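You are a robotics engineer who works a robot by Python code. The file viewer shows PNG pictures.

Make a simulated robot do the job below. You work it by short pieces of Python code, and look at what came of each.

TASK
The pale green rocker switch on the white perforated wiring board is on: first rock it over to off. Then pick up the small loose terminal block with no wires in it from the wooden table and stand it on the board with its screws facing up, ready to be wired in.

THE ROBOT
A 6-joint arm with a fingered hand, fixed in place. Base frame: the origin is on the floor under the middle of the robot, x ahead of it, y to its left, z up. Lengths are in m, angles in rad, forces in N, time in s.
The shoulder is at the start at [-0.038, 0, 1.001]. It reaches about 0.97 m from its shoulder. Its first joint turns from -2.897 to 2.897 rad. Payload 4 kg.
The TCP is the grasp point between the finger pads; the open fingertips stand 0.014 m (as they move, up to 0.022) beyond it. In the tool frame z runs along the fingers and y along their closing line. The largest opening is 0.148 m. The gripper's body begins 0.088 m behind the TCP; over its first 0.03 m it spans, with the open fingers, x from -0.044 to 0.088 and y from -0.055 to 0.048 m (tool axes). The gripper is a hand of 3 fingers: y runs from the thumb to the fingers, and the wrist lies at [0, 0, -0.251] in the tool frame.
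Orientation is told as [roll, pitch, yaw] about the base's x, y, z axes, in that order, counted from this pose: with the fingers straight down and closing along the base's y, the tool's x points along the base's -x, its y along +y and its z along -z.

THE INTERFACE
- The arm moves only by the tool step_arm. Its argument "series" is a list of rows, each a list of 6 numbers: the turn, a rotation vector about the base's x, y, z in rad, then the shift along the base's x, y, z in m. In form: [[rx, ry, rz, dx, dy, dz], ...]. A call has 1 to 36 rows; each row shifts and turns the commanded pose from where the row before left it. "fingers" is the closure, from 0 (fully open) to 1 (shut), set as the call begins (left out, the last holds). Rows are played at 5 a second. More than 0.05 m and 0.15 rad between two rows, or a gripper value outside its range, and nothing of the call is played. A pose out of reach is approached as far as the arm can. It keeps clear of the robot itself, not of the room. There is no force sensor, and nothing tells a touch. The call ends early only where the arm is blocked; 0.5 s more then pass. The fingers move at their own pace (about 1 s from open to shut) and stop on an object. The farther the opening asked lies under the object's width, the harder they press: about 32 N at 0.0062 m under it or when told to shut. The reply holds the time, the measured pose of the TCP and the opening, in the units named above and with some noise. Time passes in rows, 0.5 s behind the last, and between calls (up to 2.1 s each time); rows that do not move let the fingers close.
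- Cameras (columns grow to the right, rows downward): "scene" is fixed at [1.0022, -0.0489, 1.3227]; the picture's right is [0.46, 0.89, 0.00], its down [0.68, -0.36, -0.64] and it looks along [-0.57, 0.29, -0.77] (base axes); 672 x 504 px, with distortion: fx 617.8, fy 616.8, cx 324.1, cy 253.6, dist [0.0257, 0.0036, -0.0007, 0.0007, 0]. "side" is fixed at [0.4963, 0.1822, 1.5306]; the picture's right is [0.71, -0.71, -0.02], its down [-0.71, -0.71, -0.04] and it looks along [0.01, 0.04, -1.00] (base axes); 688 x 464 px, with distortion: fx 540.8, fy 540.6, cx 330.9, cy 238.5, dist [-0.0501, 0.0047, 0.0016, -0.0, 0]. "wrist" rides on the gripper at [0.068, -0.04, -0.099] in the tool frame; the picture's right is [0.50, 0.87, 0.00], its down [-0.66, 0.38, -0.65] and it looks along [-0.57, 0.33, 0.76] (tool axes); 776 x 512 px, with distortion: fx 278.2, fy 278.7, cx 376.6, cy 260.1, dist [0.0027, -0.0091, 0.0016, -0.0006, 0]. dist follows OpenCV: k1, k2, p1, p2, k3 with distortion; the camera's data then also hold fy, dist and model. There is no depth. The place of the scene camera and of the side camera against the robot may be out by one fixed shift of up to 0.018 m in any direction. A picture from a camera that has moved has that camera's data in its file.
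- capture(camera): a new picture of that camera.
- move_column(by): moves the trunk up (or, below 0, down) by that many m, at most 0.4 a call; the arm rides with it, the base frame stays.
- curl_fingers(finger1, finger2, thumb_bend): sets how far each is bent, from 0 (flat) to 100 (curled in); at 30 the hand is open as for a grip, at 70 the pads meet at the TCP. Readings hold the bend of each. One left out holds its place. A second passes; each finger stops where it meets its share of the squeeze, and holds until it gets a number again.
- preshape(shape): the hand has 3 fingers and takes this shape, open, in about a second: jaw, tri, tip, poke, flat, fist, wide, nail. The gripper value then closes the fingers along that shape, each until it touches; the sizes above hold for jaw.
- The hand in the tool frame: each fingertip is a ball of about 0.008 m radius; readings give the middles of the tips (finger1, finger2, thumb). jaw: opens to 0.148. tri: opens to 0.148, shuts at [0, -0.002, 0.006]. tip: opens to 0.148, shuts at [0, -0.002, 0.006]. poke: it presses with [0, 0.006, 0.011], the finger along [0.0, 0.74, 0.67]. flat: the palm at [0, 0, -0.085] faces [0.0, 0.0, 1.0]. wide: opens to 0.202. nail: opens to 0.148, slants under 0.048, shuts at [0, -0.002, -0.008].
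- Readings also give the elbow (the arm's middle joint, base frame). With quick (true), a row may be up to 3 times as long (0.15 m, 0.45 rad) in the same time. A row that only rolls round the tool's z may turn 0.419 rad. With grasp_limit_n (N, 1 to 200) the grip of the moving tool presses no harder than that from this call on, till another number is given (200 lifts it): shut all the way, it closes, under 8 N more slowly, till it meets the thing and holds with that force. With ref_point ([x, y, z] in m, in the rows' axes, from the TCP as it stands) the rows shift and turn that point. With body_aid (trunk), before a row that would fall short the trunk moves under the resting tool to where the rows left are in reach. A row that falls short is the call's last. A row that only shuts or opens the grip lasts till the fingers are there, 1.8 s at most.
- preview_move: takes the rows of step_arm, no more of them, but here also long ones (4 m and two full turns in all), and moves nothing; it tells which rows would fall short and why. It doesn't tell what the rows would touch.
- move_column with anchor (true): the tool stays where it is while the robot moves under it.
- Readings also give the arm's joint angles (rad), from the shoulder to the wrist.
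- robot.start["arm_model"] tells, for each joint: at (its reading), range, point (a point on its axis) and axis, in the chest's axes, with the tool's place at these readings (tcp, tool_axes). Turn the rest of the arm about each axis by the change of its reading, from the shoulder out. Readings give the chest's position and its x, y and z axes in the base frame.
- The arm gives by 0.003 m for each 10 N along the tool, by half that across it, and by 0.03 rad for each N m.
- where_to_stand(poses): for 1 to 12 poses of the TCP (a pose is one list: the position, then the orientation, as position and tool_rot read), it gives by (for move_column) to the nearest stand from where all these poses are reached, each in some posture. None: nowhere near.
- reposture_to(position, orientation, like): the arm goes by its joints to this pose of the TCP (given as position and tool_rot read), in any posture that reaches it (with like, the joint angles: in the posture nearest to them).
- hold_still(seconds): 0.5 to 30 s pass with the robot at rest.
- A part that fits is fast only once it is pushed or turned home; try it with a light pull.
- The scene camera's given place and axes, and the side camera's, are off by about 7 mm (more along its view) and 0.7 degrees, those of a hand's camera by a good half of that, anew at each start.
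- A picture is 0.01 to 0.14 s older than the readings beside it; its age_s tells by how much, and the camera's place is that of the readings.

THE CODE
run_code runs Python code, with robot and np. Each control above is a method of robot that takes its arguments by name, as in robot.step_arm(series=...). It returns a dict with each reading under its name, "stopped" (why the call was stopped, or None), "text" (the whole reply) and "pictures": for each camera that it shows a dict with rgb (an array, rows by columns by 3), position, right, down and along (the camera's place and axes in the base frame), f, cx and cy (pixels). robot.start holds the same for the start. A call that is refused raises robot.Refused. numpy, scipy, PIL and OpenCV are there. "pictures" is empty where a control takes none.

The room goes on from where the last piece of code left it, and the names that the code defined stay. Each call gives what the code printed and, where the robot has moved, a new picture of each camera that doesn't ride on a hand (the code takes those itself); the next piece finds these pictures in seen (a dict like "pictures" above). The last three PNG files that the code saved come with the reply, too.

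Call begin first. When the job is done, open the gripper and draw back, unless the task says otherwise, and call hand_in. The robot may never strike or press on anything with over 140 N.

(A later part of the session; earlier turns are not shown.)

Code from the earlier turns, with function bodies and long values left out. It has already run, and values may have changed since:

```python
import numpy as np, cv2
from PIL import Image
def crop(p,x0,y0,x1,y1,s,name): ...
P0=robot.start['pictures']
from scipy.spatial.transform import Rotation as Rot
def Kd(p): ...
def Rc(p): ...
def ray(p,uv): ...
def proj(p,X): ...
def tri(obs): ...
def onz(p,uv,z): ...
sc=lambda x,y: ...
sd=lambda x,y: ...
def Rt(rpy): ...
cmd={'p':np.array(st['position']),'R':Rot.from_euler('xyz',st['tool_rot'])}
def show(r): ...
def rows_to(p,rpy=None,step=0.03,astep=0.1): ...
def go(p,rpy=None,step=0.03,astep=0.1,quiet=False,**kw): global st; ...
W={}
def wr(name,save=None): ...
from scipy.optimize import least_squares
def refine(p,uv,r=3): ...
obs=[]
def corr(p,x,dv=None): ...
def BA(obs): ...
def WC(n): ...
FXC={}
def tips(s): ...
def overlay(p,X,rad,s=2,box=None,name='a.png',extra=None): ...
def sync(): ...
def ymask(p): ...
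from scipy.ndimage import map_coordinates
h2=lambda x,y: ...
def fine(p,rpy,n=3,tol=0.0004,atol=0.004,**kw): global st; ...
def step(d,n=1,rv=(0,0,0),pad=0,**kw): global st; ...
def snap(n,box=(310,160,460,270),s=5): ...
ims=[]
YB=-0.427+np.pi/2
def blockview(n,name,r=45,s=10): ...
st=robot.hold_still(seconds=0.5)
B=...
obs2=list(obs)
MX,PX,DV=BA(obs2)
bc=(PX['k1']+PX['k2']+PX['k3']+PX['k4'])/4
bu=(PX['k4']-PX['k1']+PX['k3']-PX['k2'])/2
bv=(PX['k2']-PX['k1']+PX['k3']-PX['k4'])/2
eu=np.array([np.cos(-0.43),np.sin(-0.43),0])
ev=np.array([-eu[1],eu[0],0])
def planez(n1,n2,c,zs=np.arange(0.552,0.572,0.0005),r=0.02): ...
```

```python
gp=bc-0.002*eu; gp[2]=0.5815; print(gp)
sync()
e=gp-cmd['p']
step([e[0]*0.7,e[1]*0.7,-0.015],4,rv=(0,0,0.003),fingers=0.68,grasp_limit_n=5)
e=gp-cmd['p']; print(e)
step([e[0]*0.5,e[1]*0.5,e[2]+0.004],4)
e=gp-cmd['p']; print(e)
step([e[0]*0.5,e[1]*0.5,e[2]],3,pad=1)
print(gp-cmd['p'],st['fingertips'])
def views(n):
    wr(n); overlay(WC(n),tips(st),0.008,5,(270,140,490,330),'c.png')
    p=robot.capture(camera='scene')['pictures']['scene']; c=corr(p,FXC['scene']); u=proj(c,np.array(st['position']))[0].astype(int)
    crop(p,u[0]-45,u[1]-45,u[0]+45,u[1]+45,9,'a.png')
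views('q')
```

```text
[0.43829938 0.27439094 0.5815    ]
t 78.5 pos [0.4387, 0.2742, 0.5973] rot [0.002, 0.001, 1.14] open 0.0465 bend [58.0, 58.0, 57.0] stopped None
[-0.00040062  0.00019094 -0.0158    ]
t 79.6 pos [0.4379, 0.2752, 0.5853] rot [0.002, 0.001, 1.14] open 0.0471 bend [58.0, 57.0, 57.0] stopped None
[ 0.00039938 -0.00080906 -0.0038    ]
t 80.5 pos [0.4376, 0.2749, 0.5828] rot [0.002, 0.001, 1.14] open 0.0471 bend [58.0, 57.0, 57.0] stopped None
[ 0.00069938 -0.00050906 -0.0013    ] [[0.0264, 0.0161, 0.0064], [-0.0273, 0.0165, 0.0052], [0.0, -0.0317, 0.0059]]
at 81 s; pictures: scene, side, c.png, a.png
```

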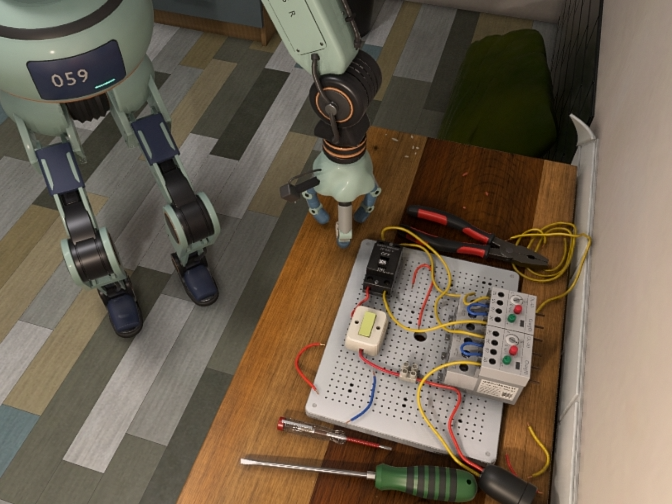

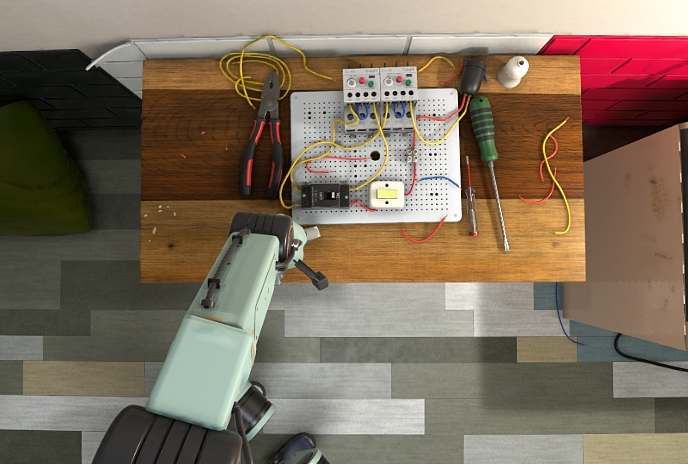

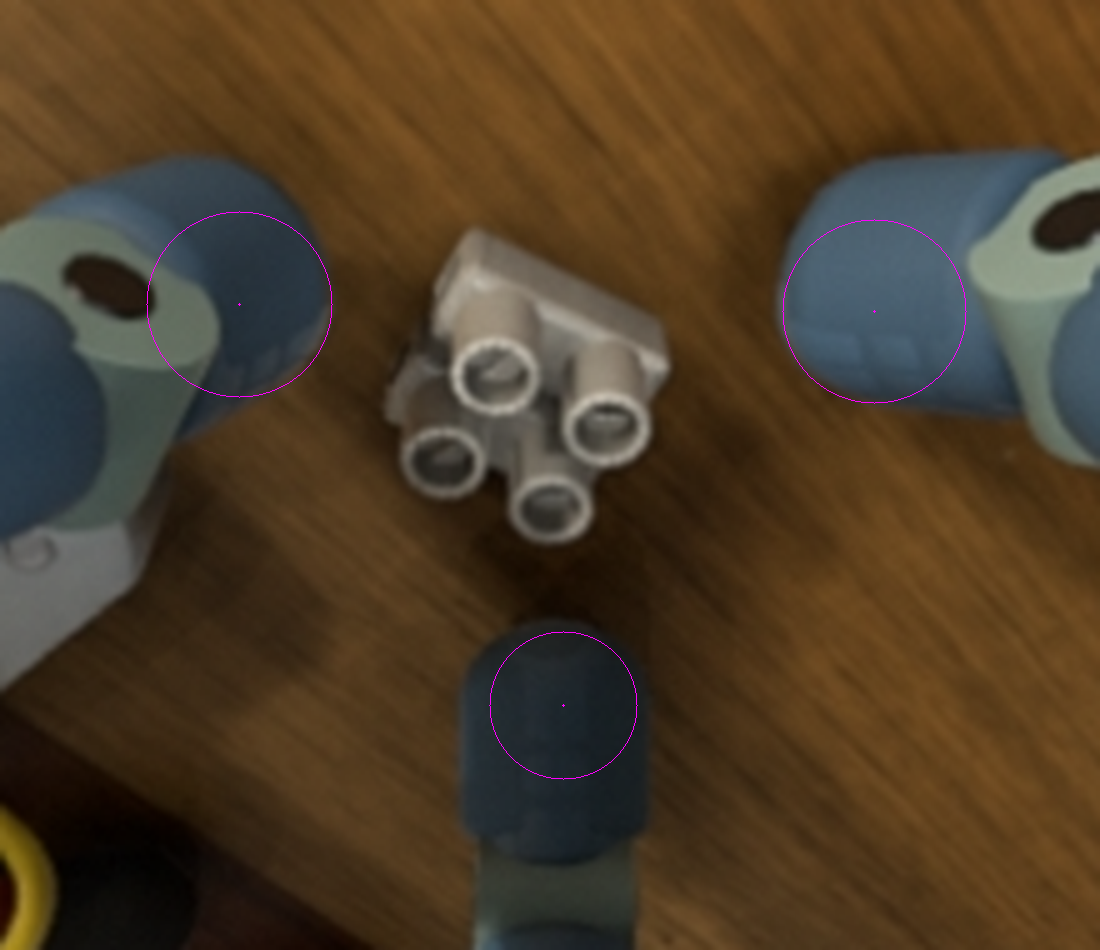

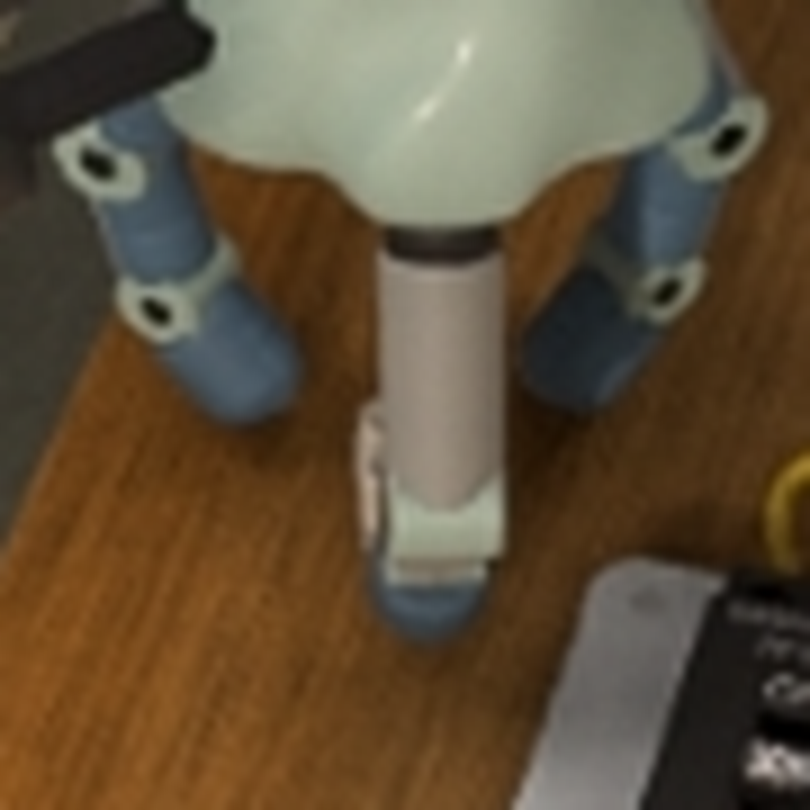

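```python
step([0.0006,-0.0004,-0.0017],2)
step([0,0,0],3,fingers=0.78,grasp_limit_n=5)
step([0,0,0],6,fingers=1.0,grasp_limit_n=5)
print(st['fingertips'])
views('r')
```

```text
t 81.3 pos [0.4369, 0.2738, 0.5797] rot [0.002, 0.001, 1.139] open 0.0471 bend [58.0, 57.0, 57.0] stopped None
t 82.7 pos [0.4369, 0.2738, 0.5798] rot [0.002, -0.001, 1.14] open 0.0316 bend [61.0, 61.0, 62.0] stopped None
t 84.7 pos [0.4369, 0.2738, 0.5797] rot [0.002, -0.001, 1.14] open 0.0192 bend [64.0, 65.0, 65.0] stopped None
[[0.0158, 0.0084, 0.0062], [-0.0159, 0.009, 0.0058], [-0.0003, -0.0146, 0.0056]]
at 85 s; pictures: scene, side, c.png, a.png
```

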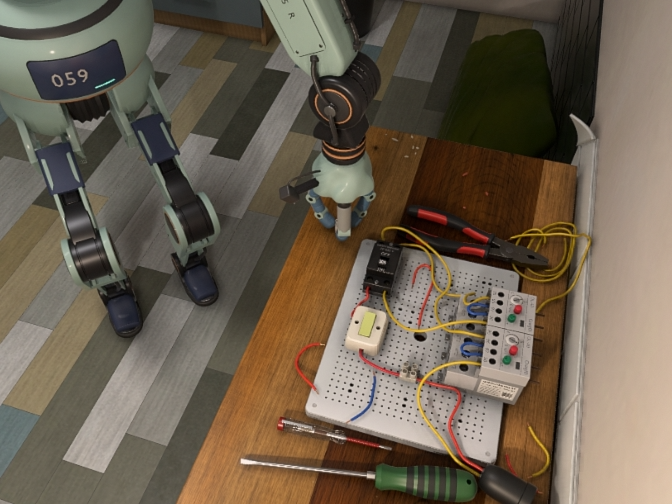

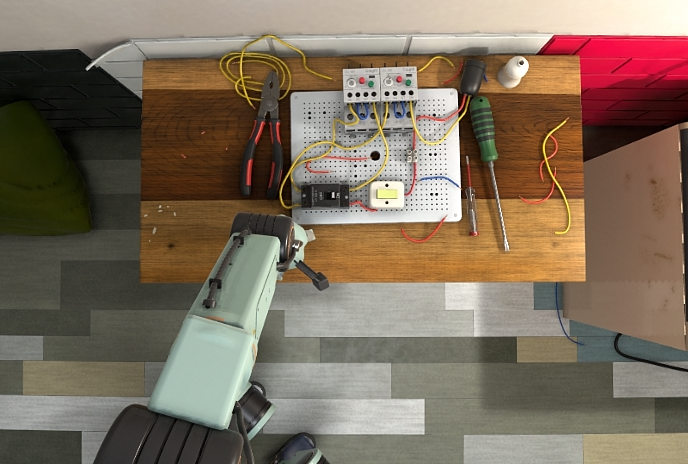

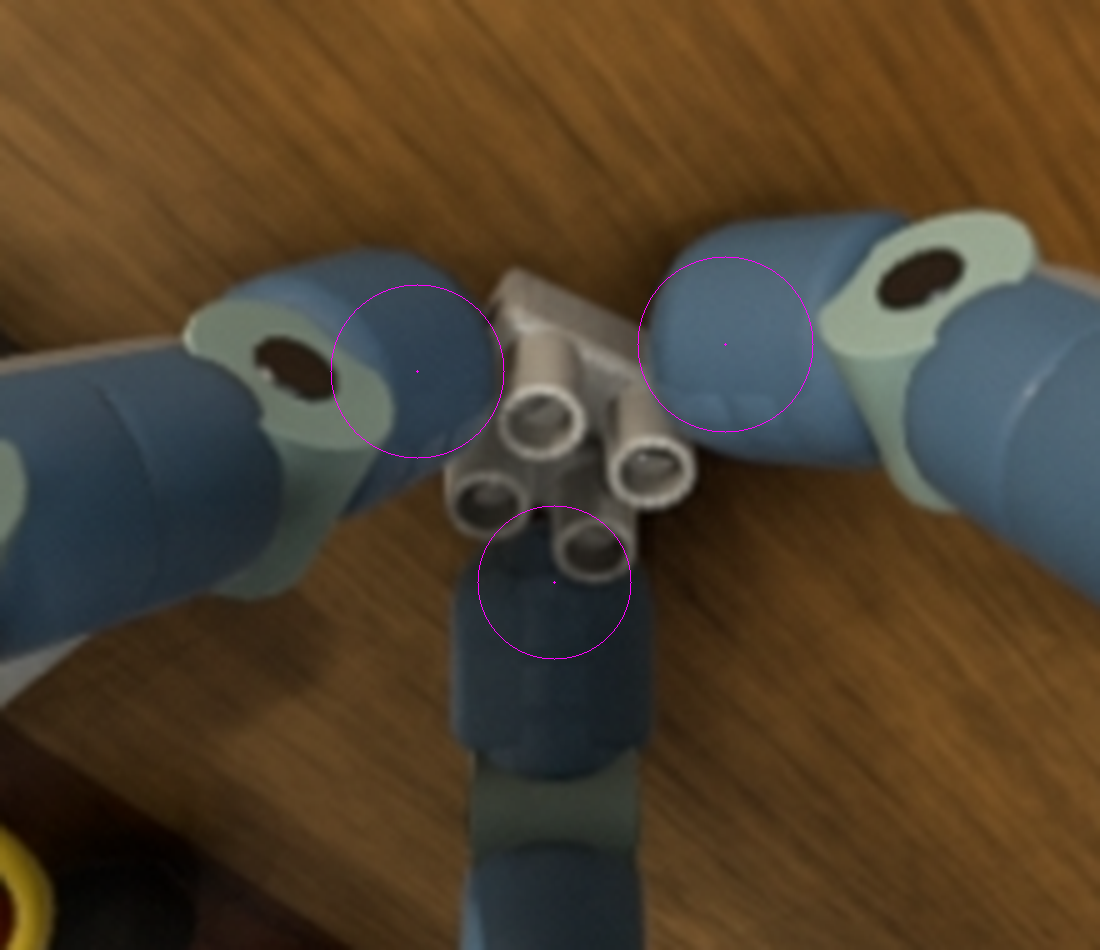

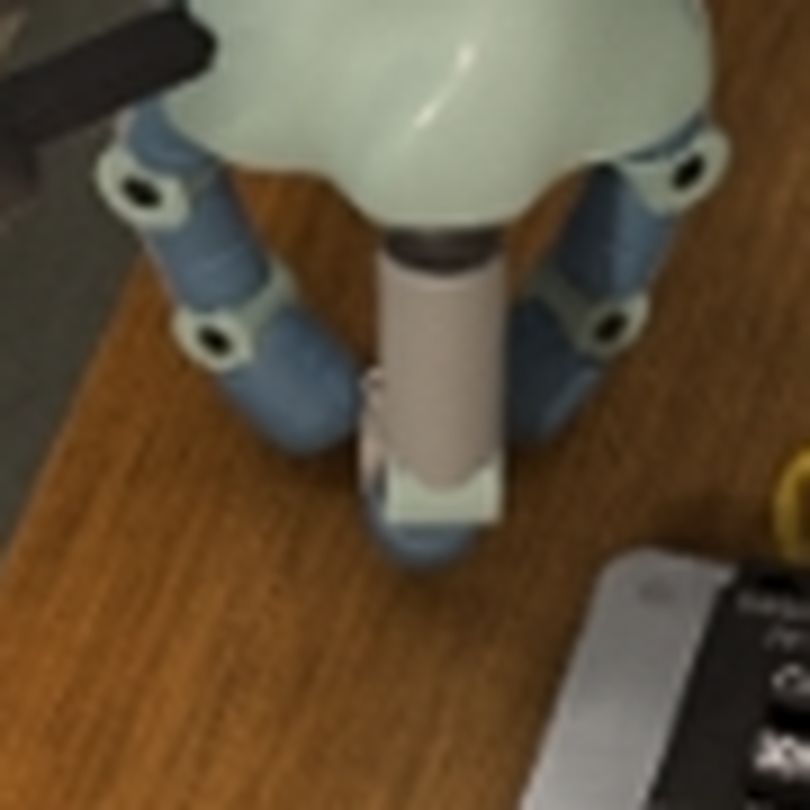

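```python
zg=st['position'][2]
step([0,0,0.02],5,pad=2); print(st['fingertips'])
views('s')
```

```text
t 86.2 pos [0.4385, 0.2734, 0.6003] rot [0.002, -0.001, 1.14] open 0.0182 bend [64.0, 64.0, 66.0] stopped None
[[0.0158, 0.0084, 0.0062], [-0.0159, 0.009, 0.0058], [-0.0009, -0.015, 0.0061]]
at 86 s; pictures: scene, side, c.png, a.png
```

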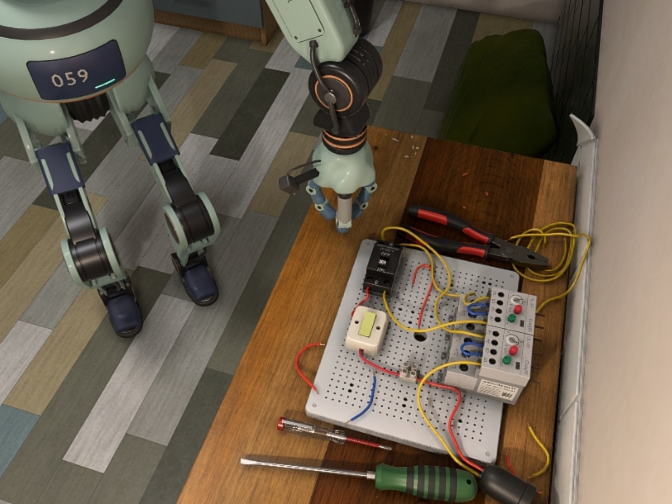

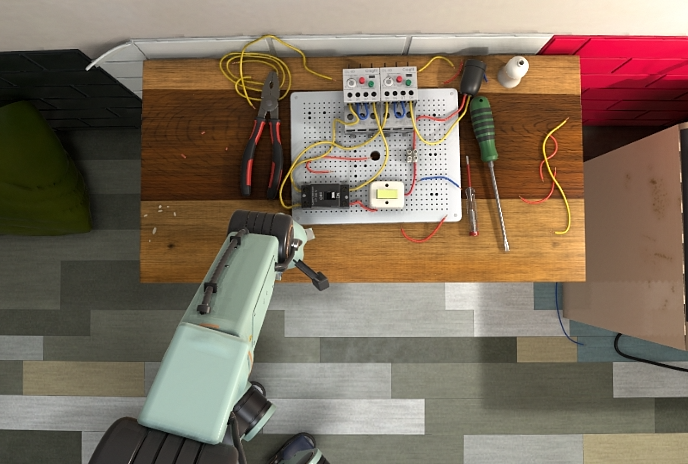

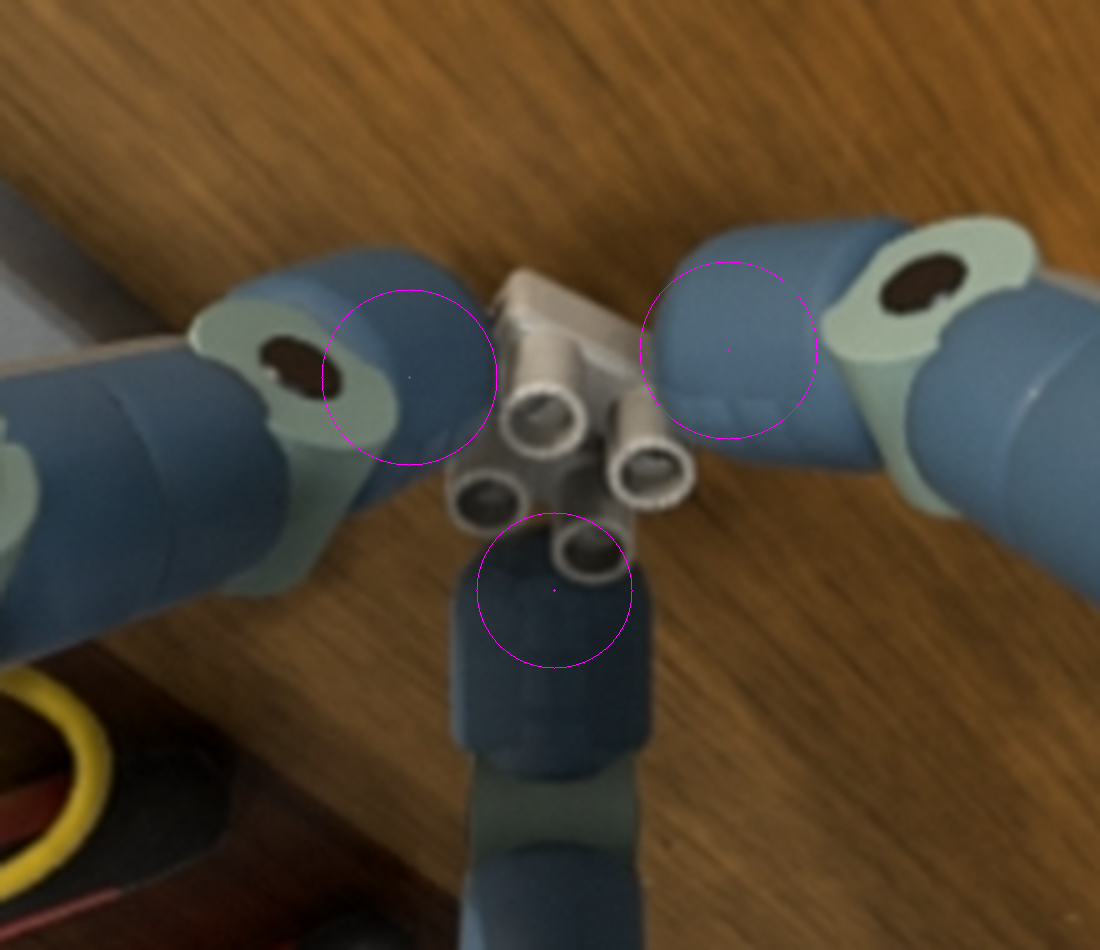

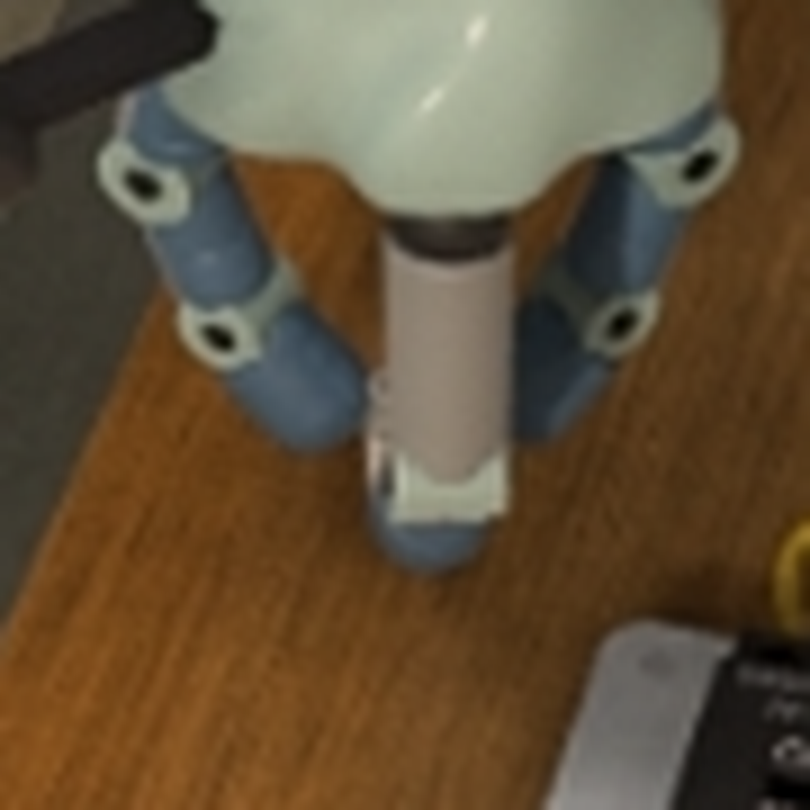

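```python
Mb={'k4':(0.0057,-0.0053,0.017),'k1':(-0.0057,-0.0053,0.017),'k3':(0.0057,0.0053,0.017),'k2':(-0.0057,0.0053,0.017),'b0':(0.0107,-0.0093,0),'b1':(-0.0107,-0.0093,0),'t0':(0.0107,-0.0093,0.008),'t1':(-0.0107,-0.0093,0.008)}
def bpose(n,d,o=(270,140),s=5,x0=None):
    c=WC(n); uv=np.array([(o[0]+q[0]/s-.5,o[1]+q[1]/s-.5) for q in d.values()]); M=np.array([Mb[k] for k in d])
    S=W[n]['st']
    x0=np.r_[np.array(S['position'])-[0,0,0.018],0,0,S['tool_rot'][2]-np.pi/2] if x0 is None else x0
    r=least_squares(lambda x:(proj(c,Rot.from_euler('xyz',x[3:]).apply(M)+x[:3])-uv).ravel(),x0,x_scale=[.001]*3+[.1]*3)
    print(n,'pos',r.x[:3].round(4),'rpy deg',np.degrees(r.x[3:]).round(1),'rel',(r.x[:3]-S['position']).round(4),'rms',np.sqrt(np.mean(r.fun**2)).round(2)); return r.x
bpose('q',dict(k4=(496,377),k1=(606,430),k3=(444,462),k2=(550,509),b0=(476,229),b1=(662,322),t0=(464,279),t1=(670,370)))
bpose('r',dict(k4=(543,422),k1=(651,470),k3=(489,505),k2=(594,548),b0=(515,268),t0=(508,316)))
bpose('s',dict(k4=(544,420),k1=(651,472),k3=(487,503),k2=(593,550),b0=(522,268),t0=(513,315)))
st=robot.hold_still(seconds=3); show(st); print(st['fingertips'])
views('s2')
```

```text
q pos [0.4407 0.2749 0.5581] rpy deg [ -1.7   0.2 -22.7] rel [ 0.0031 -0.     -0.0247] rms 0.56
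r pos [0.4357 0.2759 0.5616] rpy deg [ -1.7  -1.1 -22.2] rel [-0.0012  0.0021 -0.0181] rms 0.35
s pos [0.4368 0.276  0.5808] rpy deg [ -1.4   0.9 -23.1] rel [-0.0017  0.0026 -0.0195] rms 0.37
t 89.2 pos [0.4385, 0.2733, 0.6001] rot [0.002, -0.001, 1.14] open 0.0195 bend [64.0, 65.0, 65.0] stopped None
[[0.0158, 0.0084, 0.0062], [-0.0159, 0.009, 0.0058], [-0.0002, -0.016, 0.0054]]
at 89 s; pictures: scene, side, c.png, a.png
```

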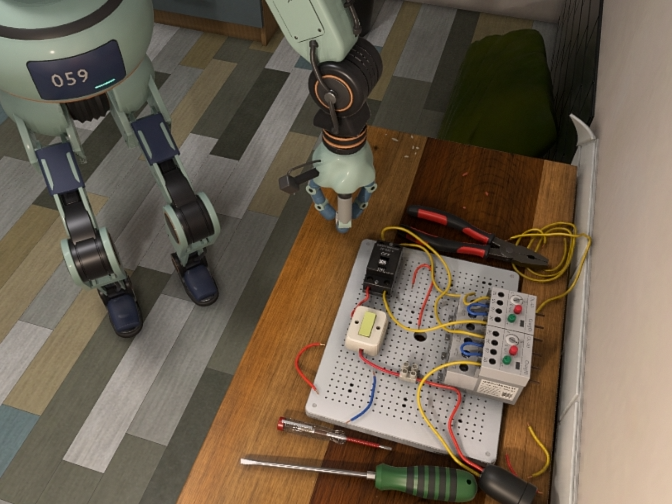

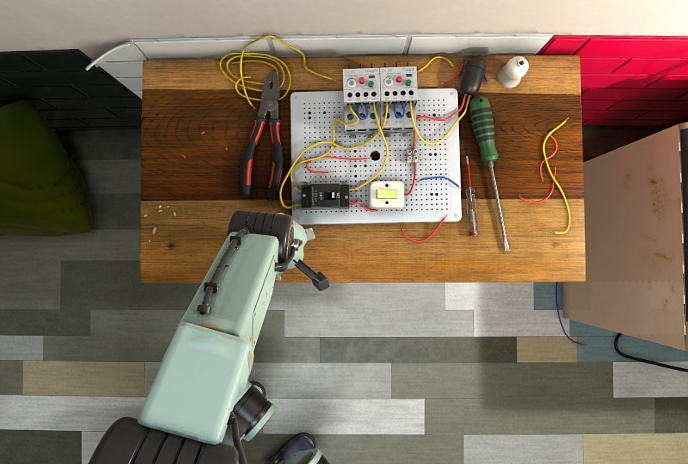

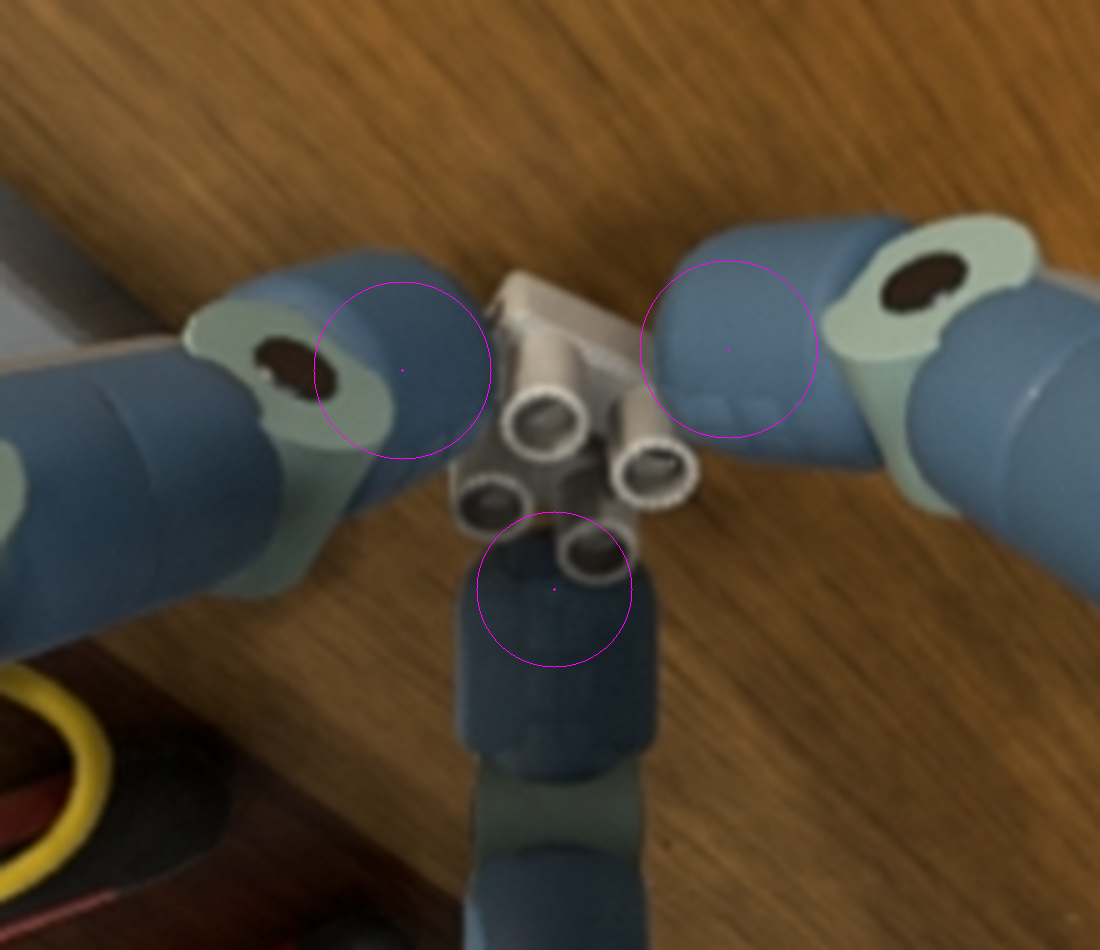

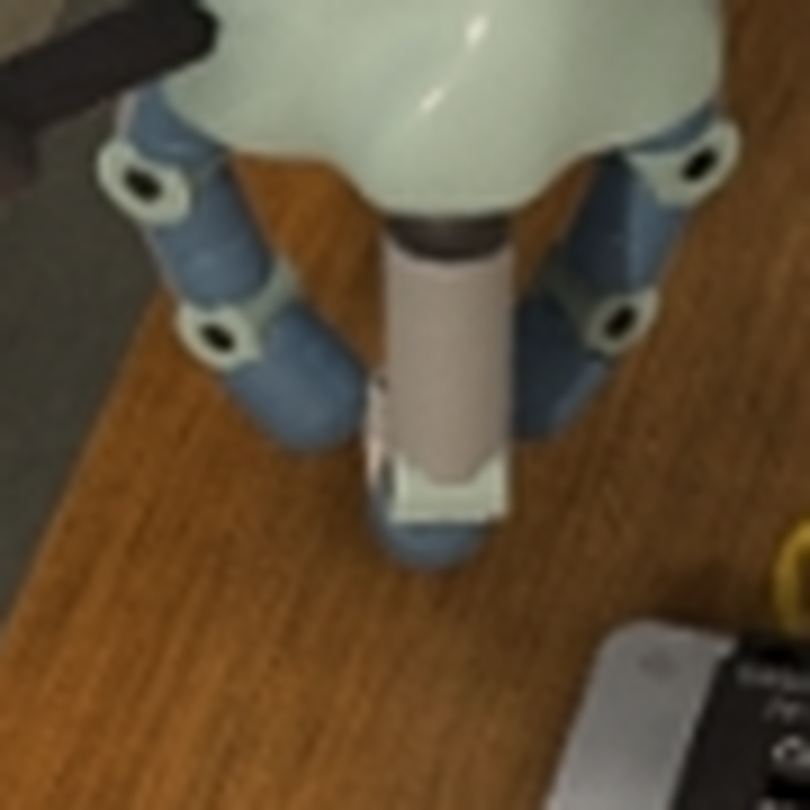

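```python
SD=corr(P0['side'],FXC['side'])
tp=onz(SD,sd(872,706),0.5748); print(tp)
sync(); go([cmd['p'][0],cmd['p'][1],0.665],step=0.012)
go([tp[0],tp[1],0.665],[0,0,0.76],step=0.015); print(st['fingertips'])
sync(); e=tp-cmd['p']
step([e[0]*.7,e[1]*.7,-0.045],6,pad=1); print(st['fingertips'])
views('u')
overlay(WC('u'),[tp],0.014,3,(180,60,600,380),'b.png')
```

```text
[0.67940581 0.14317572 0.5748    ]
t 90.9 pos [0.4408, 0.2746, 0.6641] rot [0.002, -0.001, 1.14] open 0.0202 bend [64.0, 65.0, 65.0] stopped None
t 95.0 pos [0.6638, 0.1531, 0.6626] rot [-0.004, 0.004, 0.792] open 0.0203 bend [65.0, 65.0, 65.0] stopped None
[[0.0161, 0.0093, 0.0039], [-0.0159, 0.009, 0.0058], [-0.0001, -0.0164, 0.0046]]
t 95.6 pos [0.6636, 0.151, 0.6558] rot [-0.007, 0.003, 0.781] open 0.0203 bend [65.0, 65.0, 65.0] stopped None
[[0.0161, 0.0093, 0.0039], [-0.0159, 0.009, 0.0058], [-0.0001, -0.0164, 0.0046]]
at 96 s; pictures: scene, side, c.png, a.png, b.png
```

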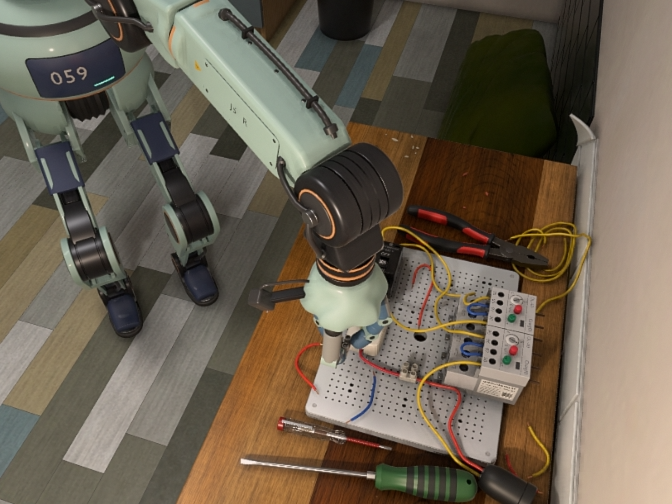

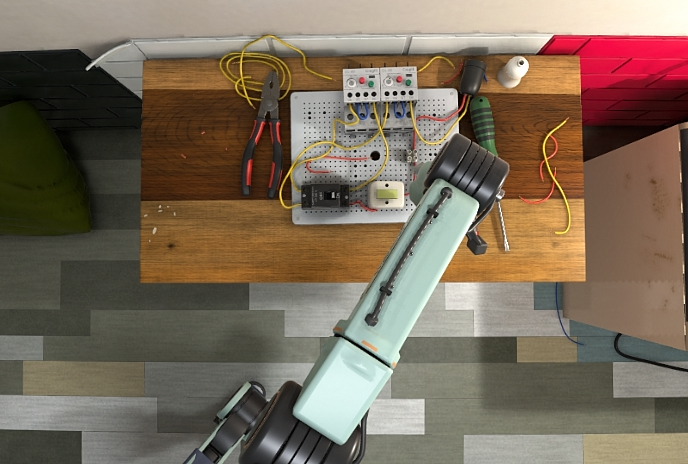

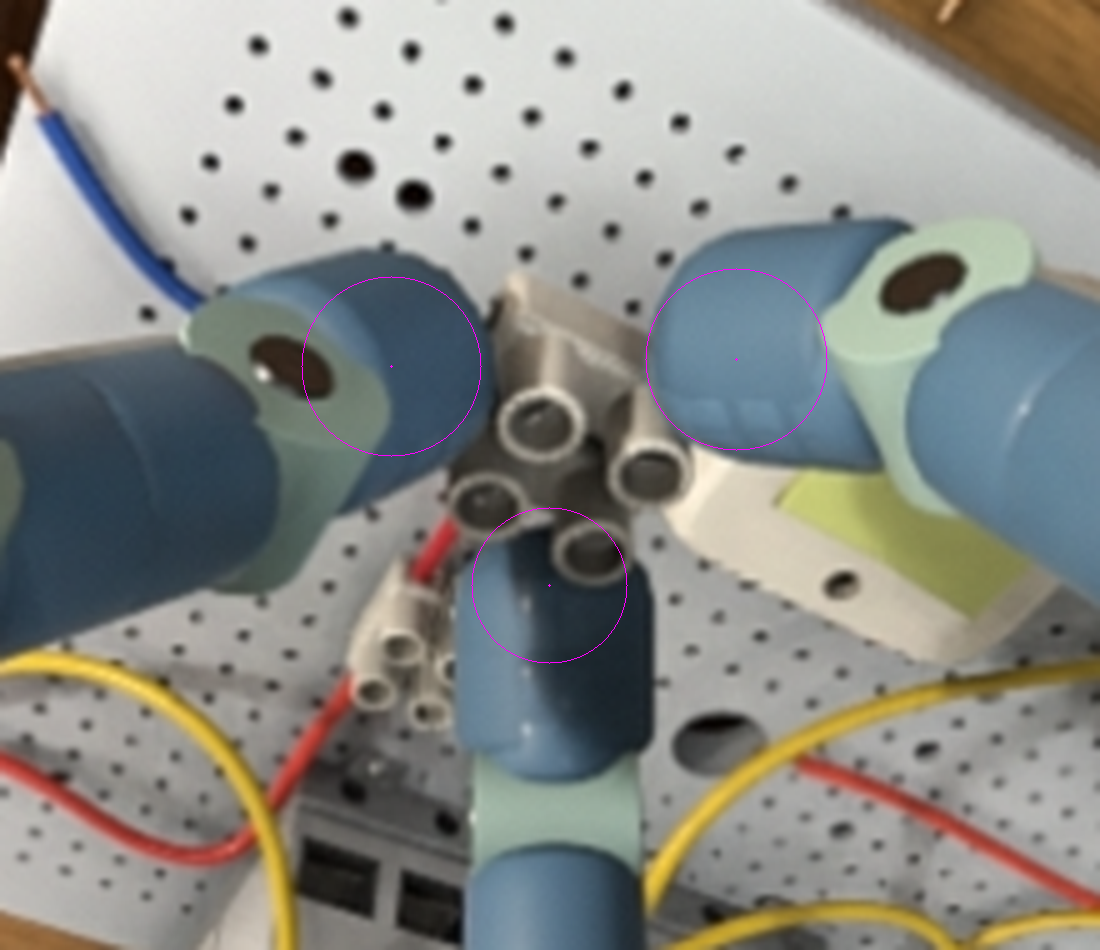

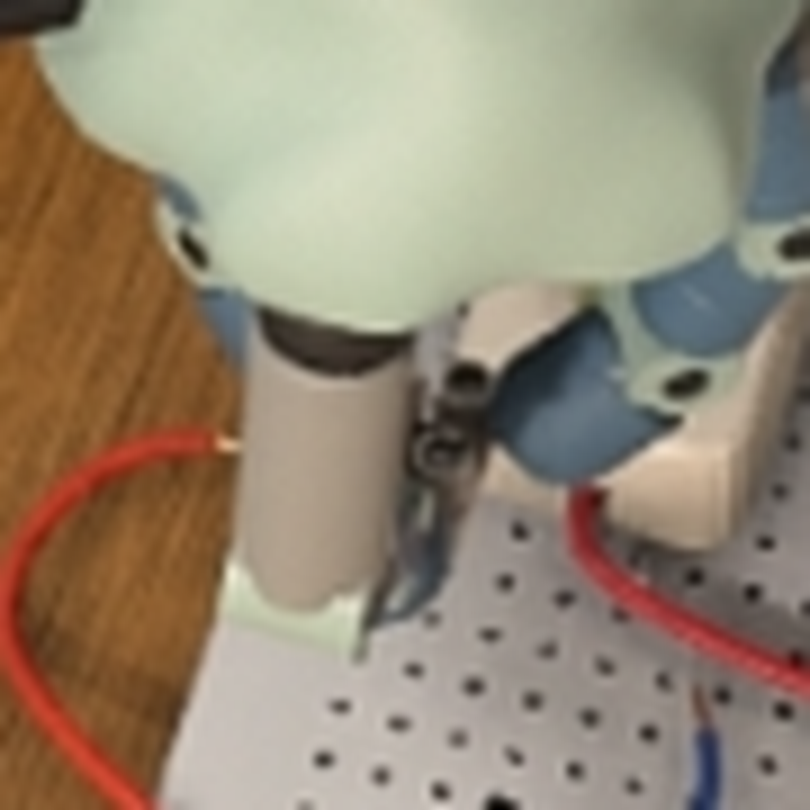

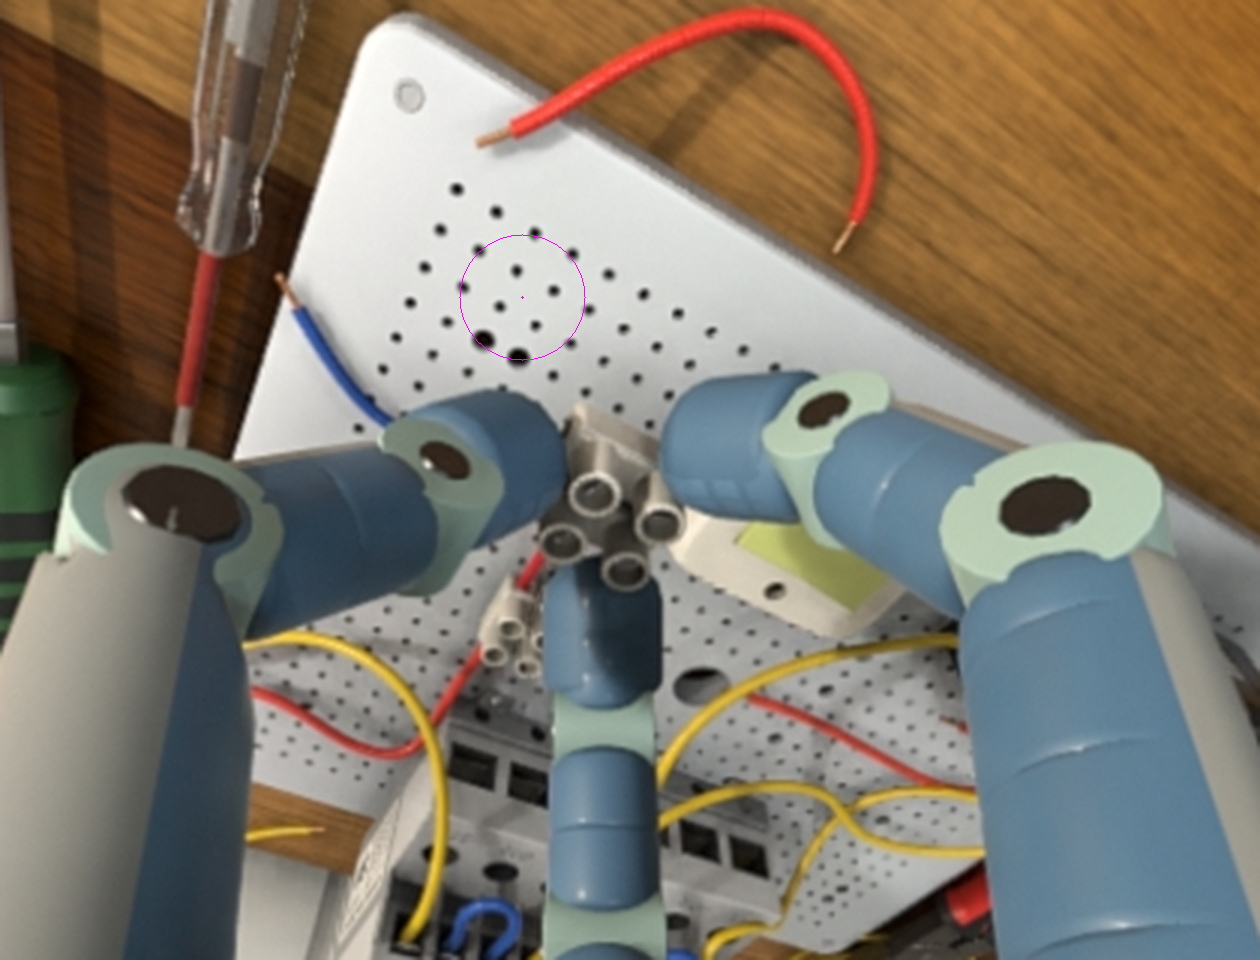

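```python
print(st['text'])
print(robot.where_to_stand(poses=[[tp[0],tp[1],0.59,0,0,0.76],[tp[0],tp[1],0.68,0,0,0.76],list(st['position'])+list(st['tool_rot'])]))
sync(); rows,_,_=rows_to([tp[0],tp[1],0.59],[0,0,0.76]); print(robot.preview_move(series=rows)['text'])
```

```text
time_s: 95.6
position: [0.6636, 0.151, 0.6558]
tool_rot: [-0.007, 0.003, 0.781]
opening: 0.0203
shape: jaw
bend: [65.0, 65.0, 65.0]
fingertips: [[0.0161, 0.0093, 0.0039], [-0.0159, 0.009, 0.0058], [-0.0001, -0.0164, 0.0046]]
joint angles: [-0.213, 1.414, 0.0, 0.204, -0.051, 1.328, -2.131]
elbow: [0.3261, 0.0796, 0.9494]
out of reach, approached as far as the arm can: row 2 (row 2: the arm is stretched; short by 0.008 m and 0.0 rad)
joints allow a turn about the tool's z of: [5.061, -0.873]
trunk travel left (down, up): [-0.15, 0.167]
chest position: [-0.0677, -0.0, 1.0086]
chest axes: [[0.9807, 0.0, -0.1953], [0.0, 1.0, -0.0001], [0.1953, 0.0001, 0.9807]]
{'stopped': None, 'text': 'by: None', 'by': None, 'pictures': {}}
would fall short: row 1, 2, 3 (row 1: the arm is stretched; short by 0.018 m and 0.0 rad; the last pose is in reach with the trunk moved by -0.1 m; with body_aid the robot looks for a place from which the rows are in reach)
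fingertips at the last pose, as now bent (base frame): [[0.661, 0.139, 0.586], [0.684, 0.162, 0.585], [0.69, 0.132, 0.586]]
at 96 s; pictures: scene, side
```

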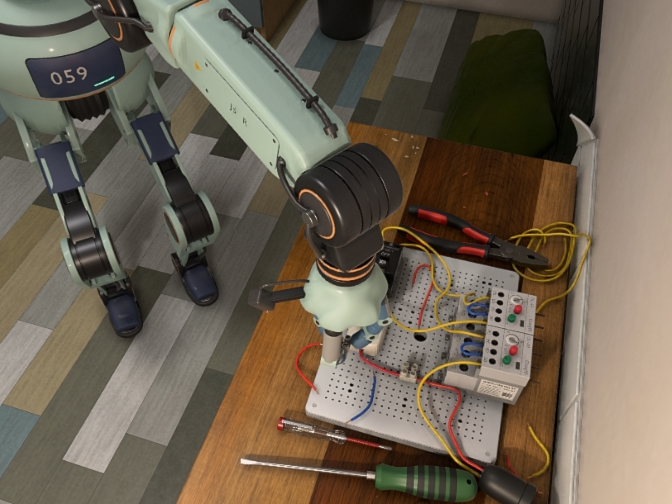

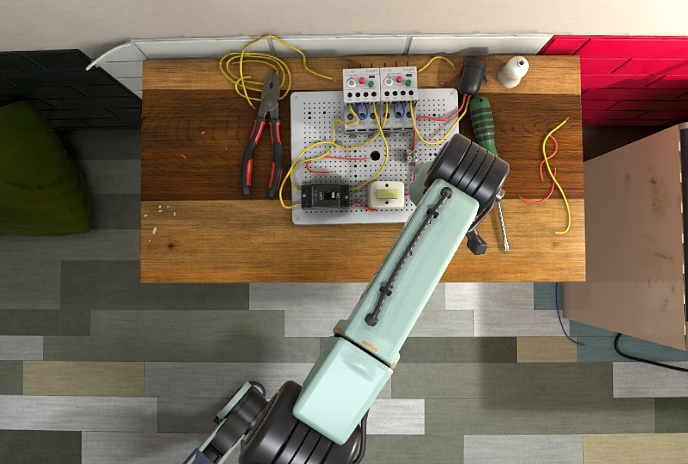

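```python
sync(); go([0.62,0.14,0.68],[0,0,0.76],step=0.012); print(st['text'])
st=robot.move_column(by=-0.1,anchor=True); print(st['text'])
sync(); rows,_,_=rows_to([tp[0],tp[1],0.66],[0,0,0.76]); rows+=[[0,0,0,0,0,-0.01]]*8
print(robot.preview_move(series=rows)['text'])
views('v')
```

```text
t 97.0 pos [0.6197, 0.1407, 0.6794] rot [0.004, -0.003, 0.764] open 0.0203 bend [65.0, 65.0, 65.0] stopped None
time_s: 97.0
position: [0.6197, 0.1407, 0.6794]
tool_rot: [0.004, -0.003, 0.764]
opening: 0.0203
shape: jaw
bend: [65.0, 65.0, 65.0]
fingertips: [[0.0161, 0.0093, 0.0039], [-0.0159, 0.009, 0.0058], [-0.0001, -0.0164, 0.0046]]
joint angles: [-0.209, 1.018, 0.0, 0.956, -0.044, 0.972, -2.105]
elbow: [0.3206, 0.0687, 1.0946]
joints allow a turn about the tool's z of: [5.061, -0.873]
trunk travel left (down, up): [-0.15, 0.167]
chest position: [-0.0668, -0.0002, 1.0023]
chest axes: [[0.9803, 0.0, -0.1975], [0.0, 1.0, -0.0001], [0.1975, 0.0001, 0.9803]]
time_s: 99.1
position: [0.6196, 0.1396, 0.6803]
tool_rot: [0.004, -0.003, 0.764]
opening: 0.0203
shape: jaw
bend: [65.0, 65.0, 65.0]
fingertips: [[0.0161, 0.0093, 0.0039], [-0.0159, 0.009, 0.0058], [-0.0001, -0.0164, 0.0046]]
joint angles: [-0.222, 0.766, 0.0, 1.082, -0.054, 1.061, -2.093]
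elbow: [0.3087, 0.0626, 1.0652]
trunk travel left (down, up): [-0.05, 0.267]
chest position: [-0.0508, 0.0, 0.9032]
chest axes: [[0.9718, 0.0, -0.2357], [0.0, 1.0, 0.0], [0.2357, 0.0, 0.9718]]
every row is in reach
fingertips at the last pose, as now bent (base frame): [[0.661, 0.139, 0.574], [0.684, 0.161, 0.573], [0.69, 0.132, 0.574]]
at 99 s; pictures: scene, side, c.png, a.png
```

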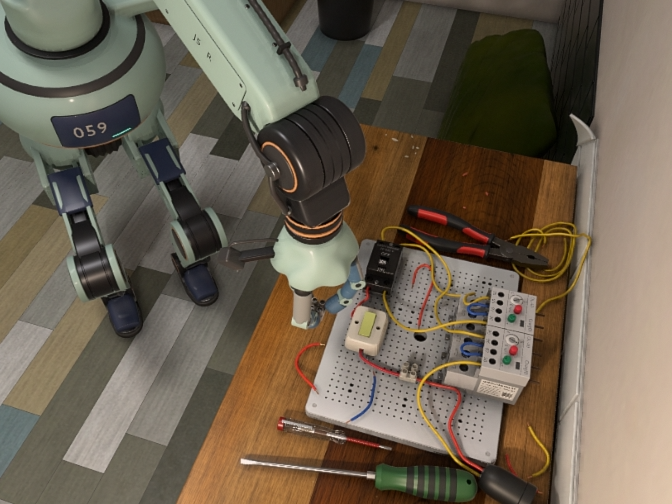

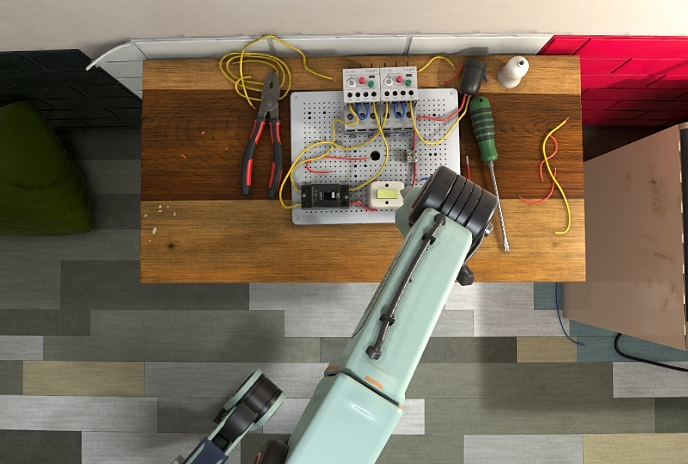

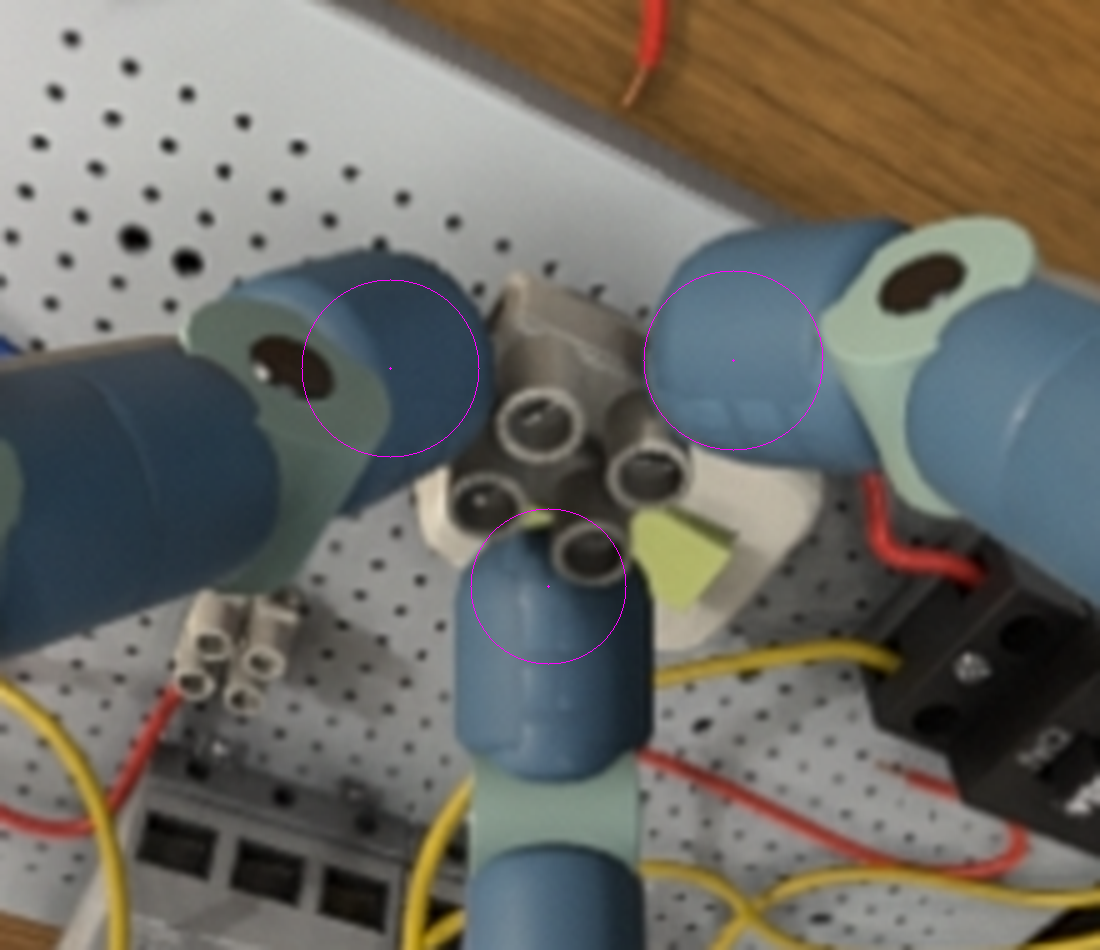

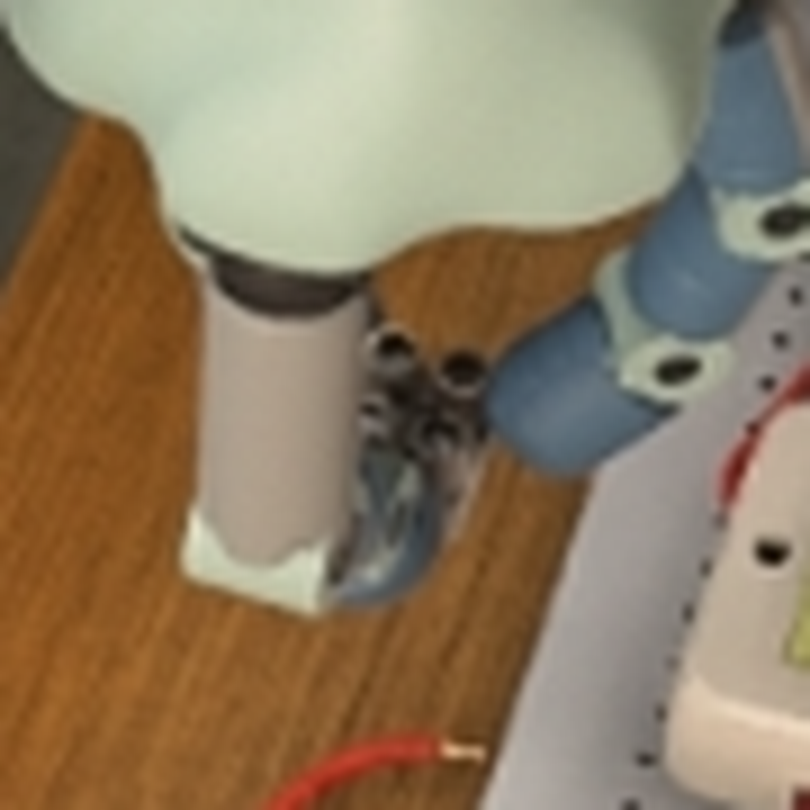

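```python
tp=tp+np.array([0.0,0.002,0])
sync(); go([tp[0],tp[1],0.65],[0,0,0.76],step=0.012)
sync(); e=tp-cmd['p']
step([e[0]*.6,e[1]*.6,0.615-cmd['p'][2]],5)
e=tp-cmd['p']
step([e[0]*.5,e[1]*.5,0.5995-cmd['p'][2]],5,pad=1); print(st['text'])
views('w')
overlay(WC('w'),[tp,PX['hA1'],PX['hA2'],PX['cFR'],PX['s1'],PX['s2']],0.001,3,(180,60,600,380),'b.png')
```

```text
t 100.8 pos [0.6785, 0.1454, 0.6504] rot [-0.003, -0.001, 0.759] open 0.0203 bend [65.0, 65.0, 65.0] stopped None
t 102.2 pos [0.6782, 0.1452, 0.6144] rot [-0.003, -0.003, 0.759] open 0.0203 bend [65.0, 65.0, 65.0] stopped None
t 103.4 pos [0.6784, 0.1455, 0.6002] rot [-0.003, -0.001, 0.759] open 0.0203 bend [65.0, 65.0, 65.0] stopped None
time_s: 103.4
position: [0.6784, 0.1455, 0.6002]
tool_rot: [-0.003, -0.001, 0.759]
opening: 0.0203
shape: jaw
bend: [65.0, 65.0, 65.0]
fingertips: [[0.0161, 0.0093, 0.0039], [-0.0159, 0.009, 0.0058], [-0.0001, -0.0164, 0.0046]]
joint angles: [-0.208, 1.162, 0.0, 0.503, -0.052, 1.241, -2.11]
elbow: [0.3467, 0.0768, 0.9214]
joints allow a turn about the tool's z of: [5.061, -0.873]
trunk travel left (down, up): [-0.05, 0.267]
chest position: [-0.0509, 0.0, 0.9032]
chest axes: [[0.9718, 0.0, -0.2356], [0.0, 1.0, 0.0], [0.2356, 0.0, 0.9718]]
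at 103 s; pictures: scene, side, c.png, a.png, b.png
```

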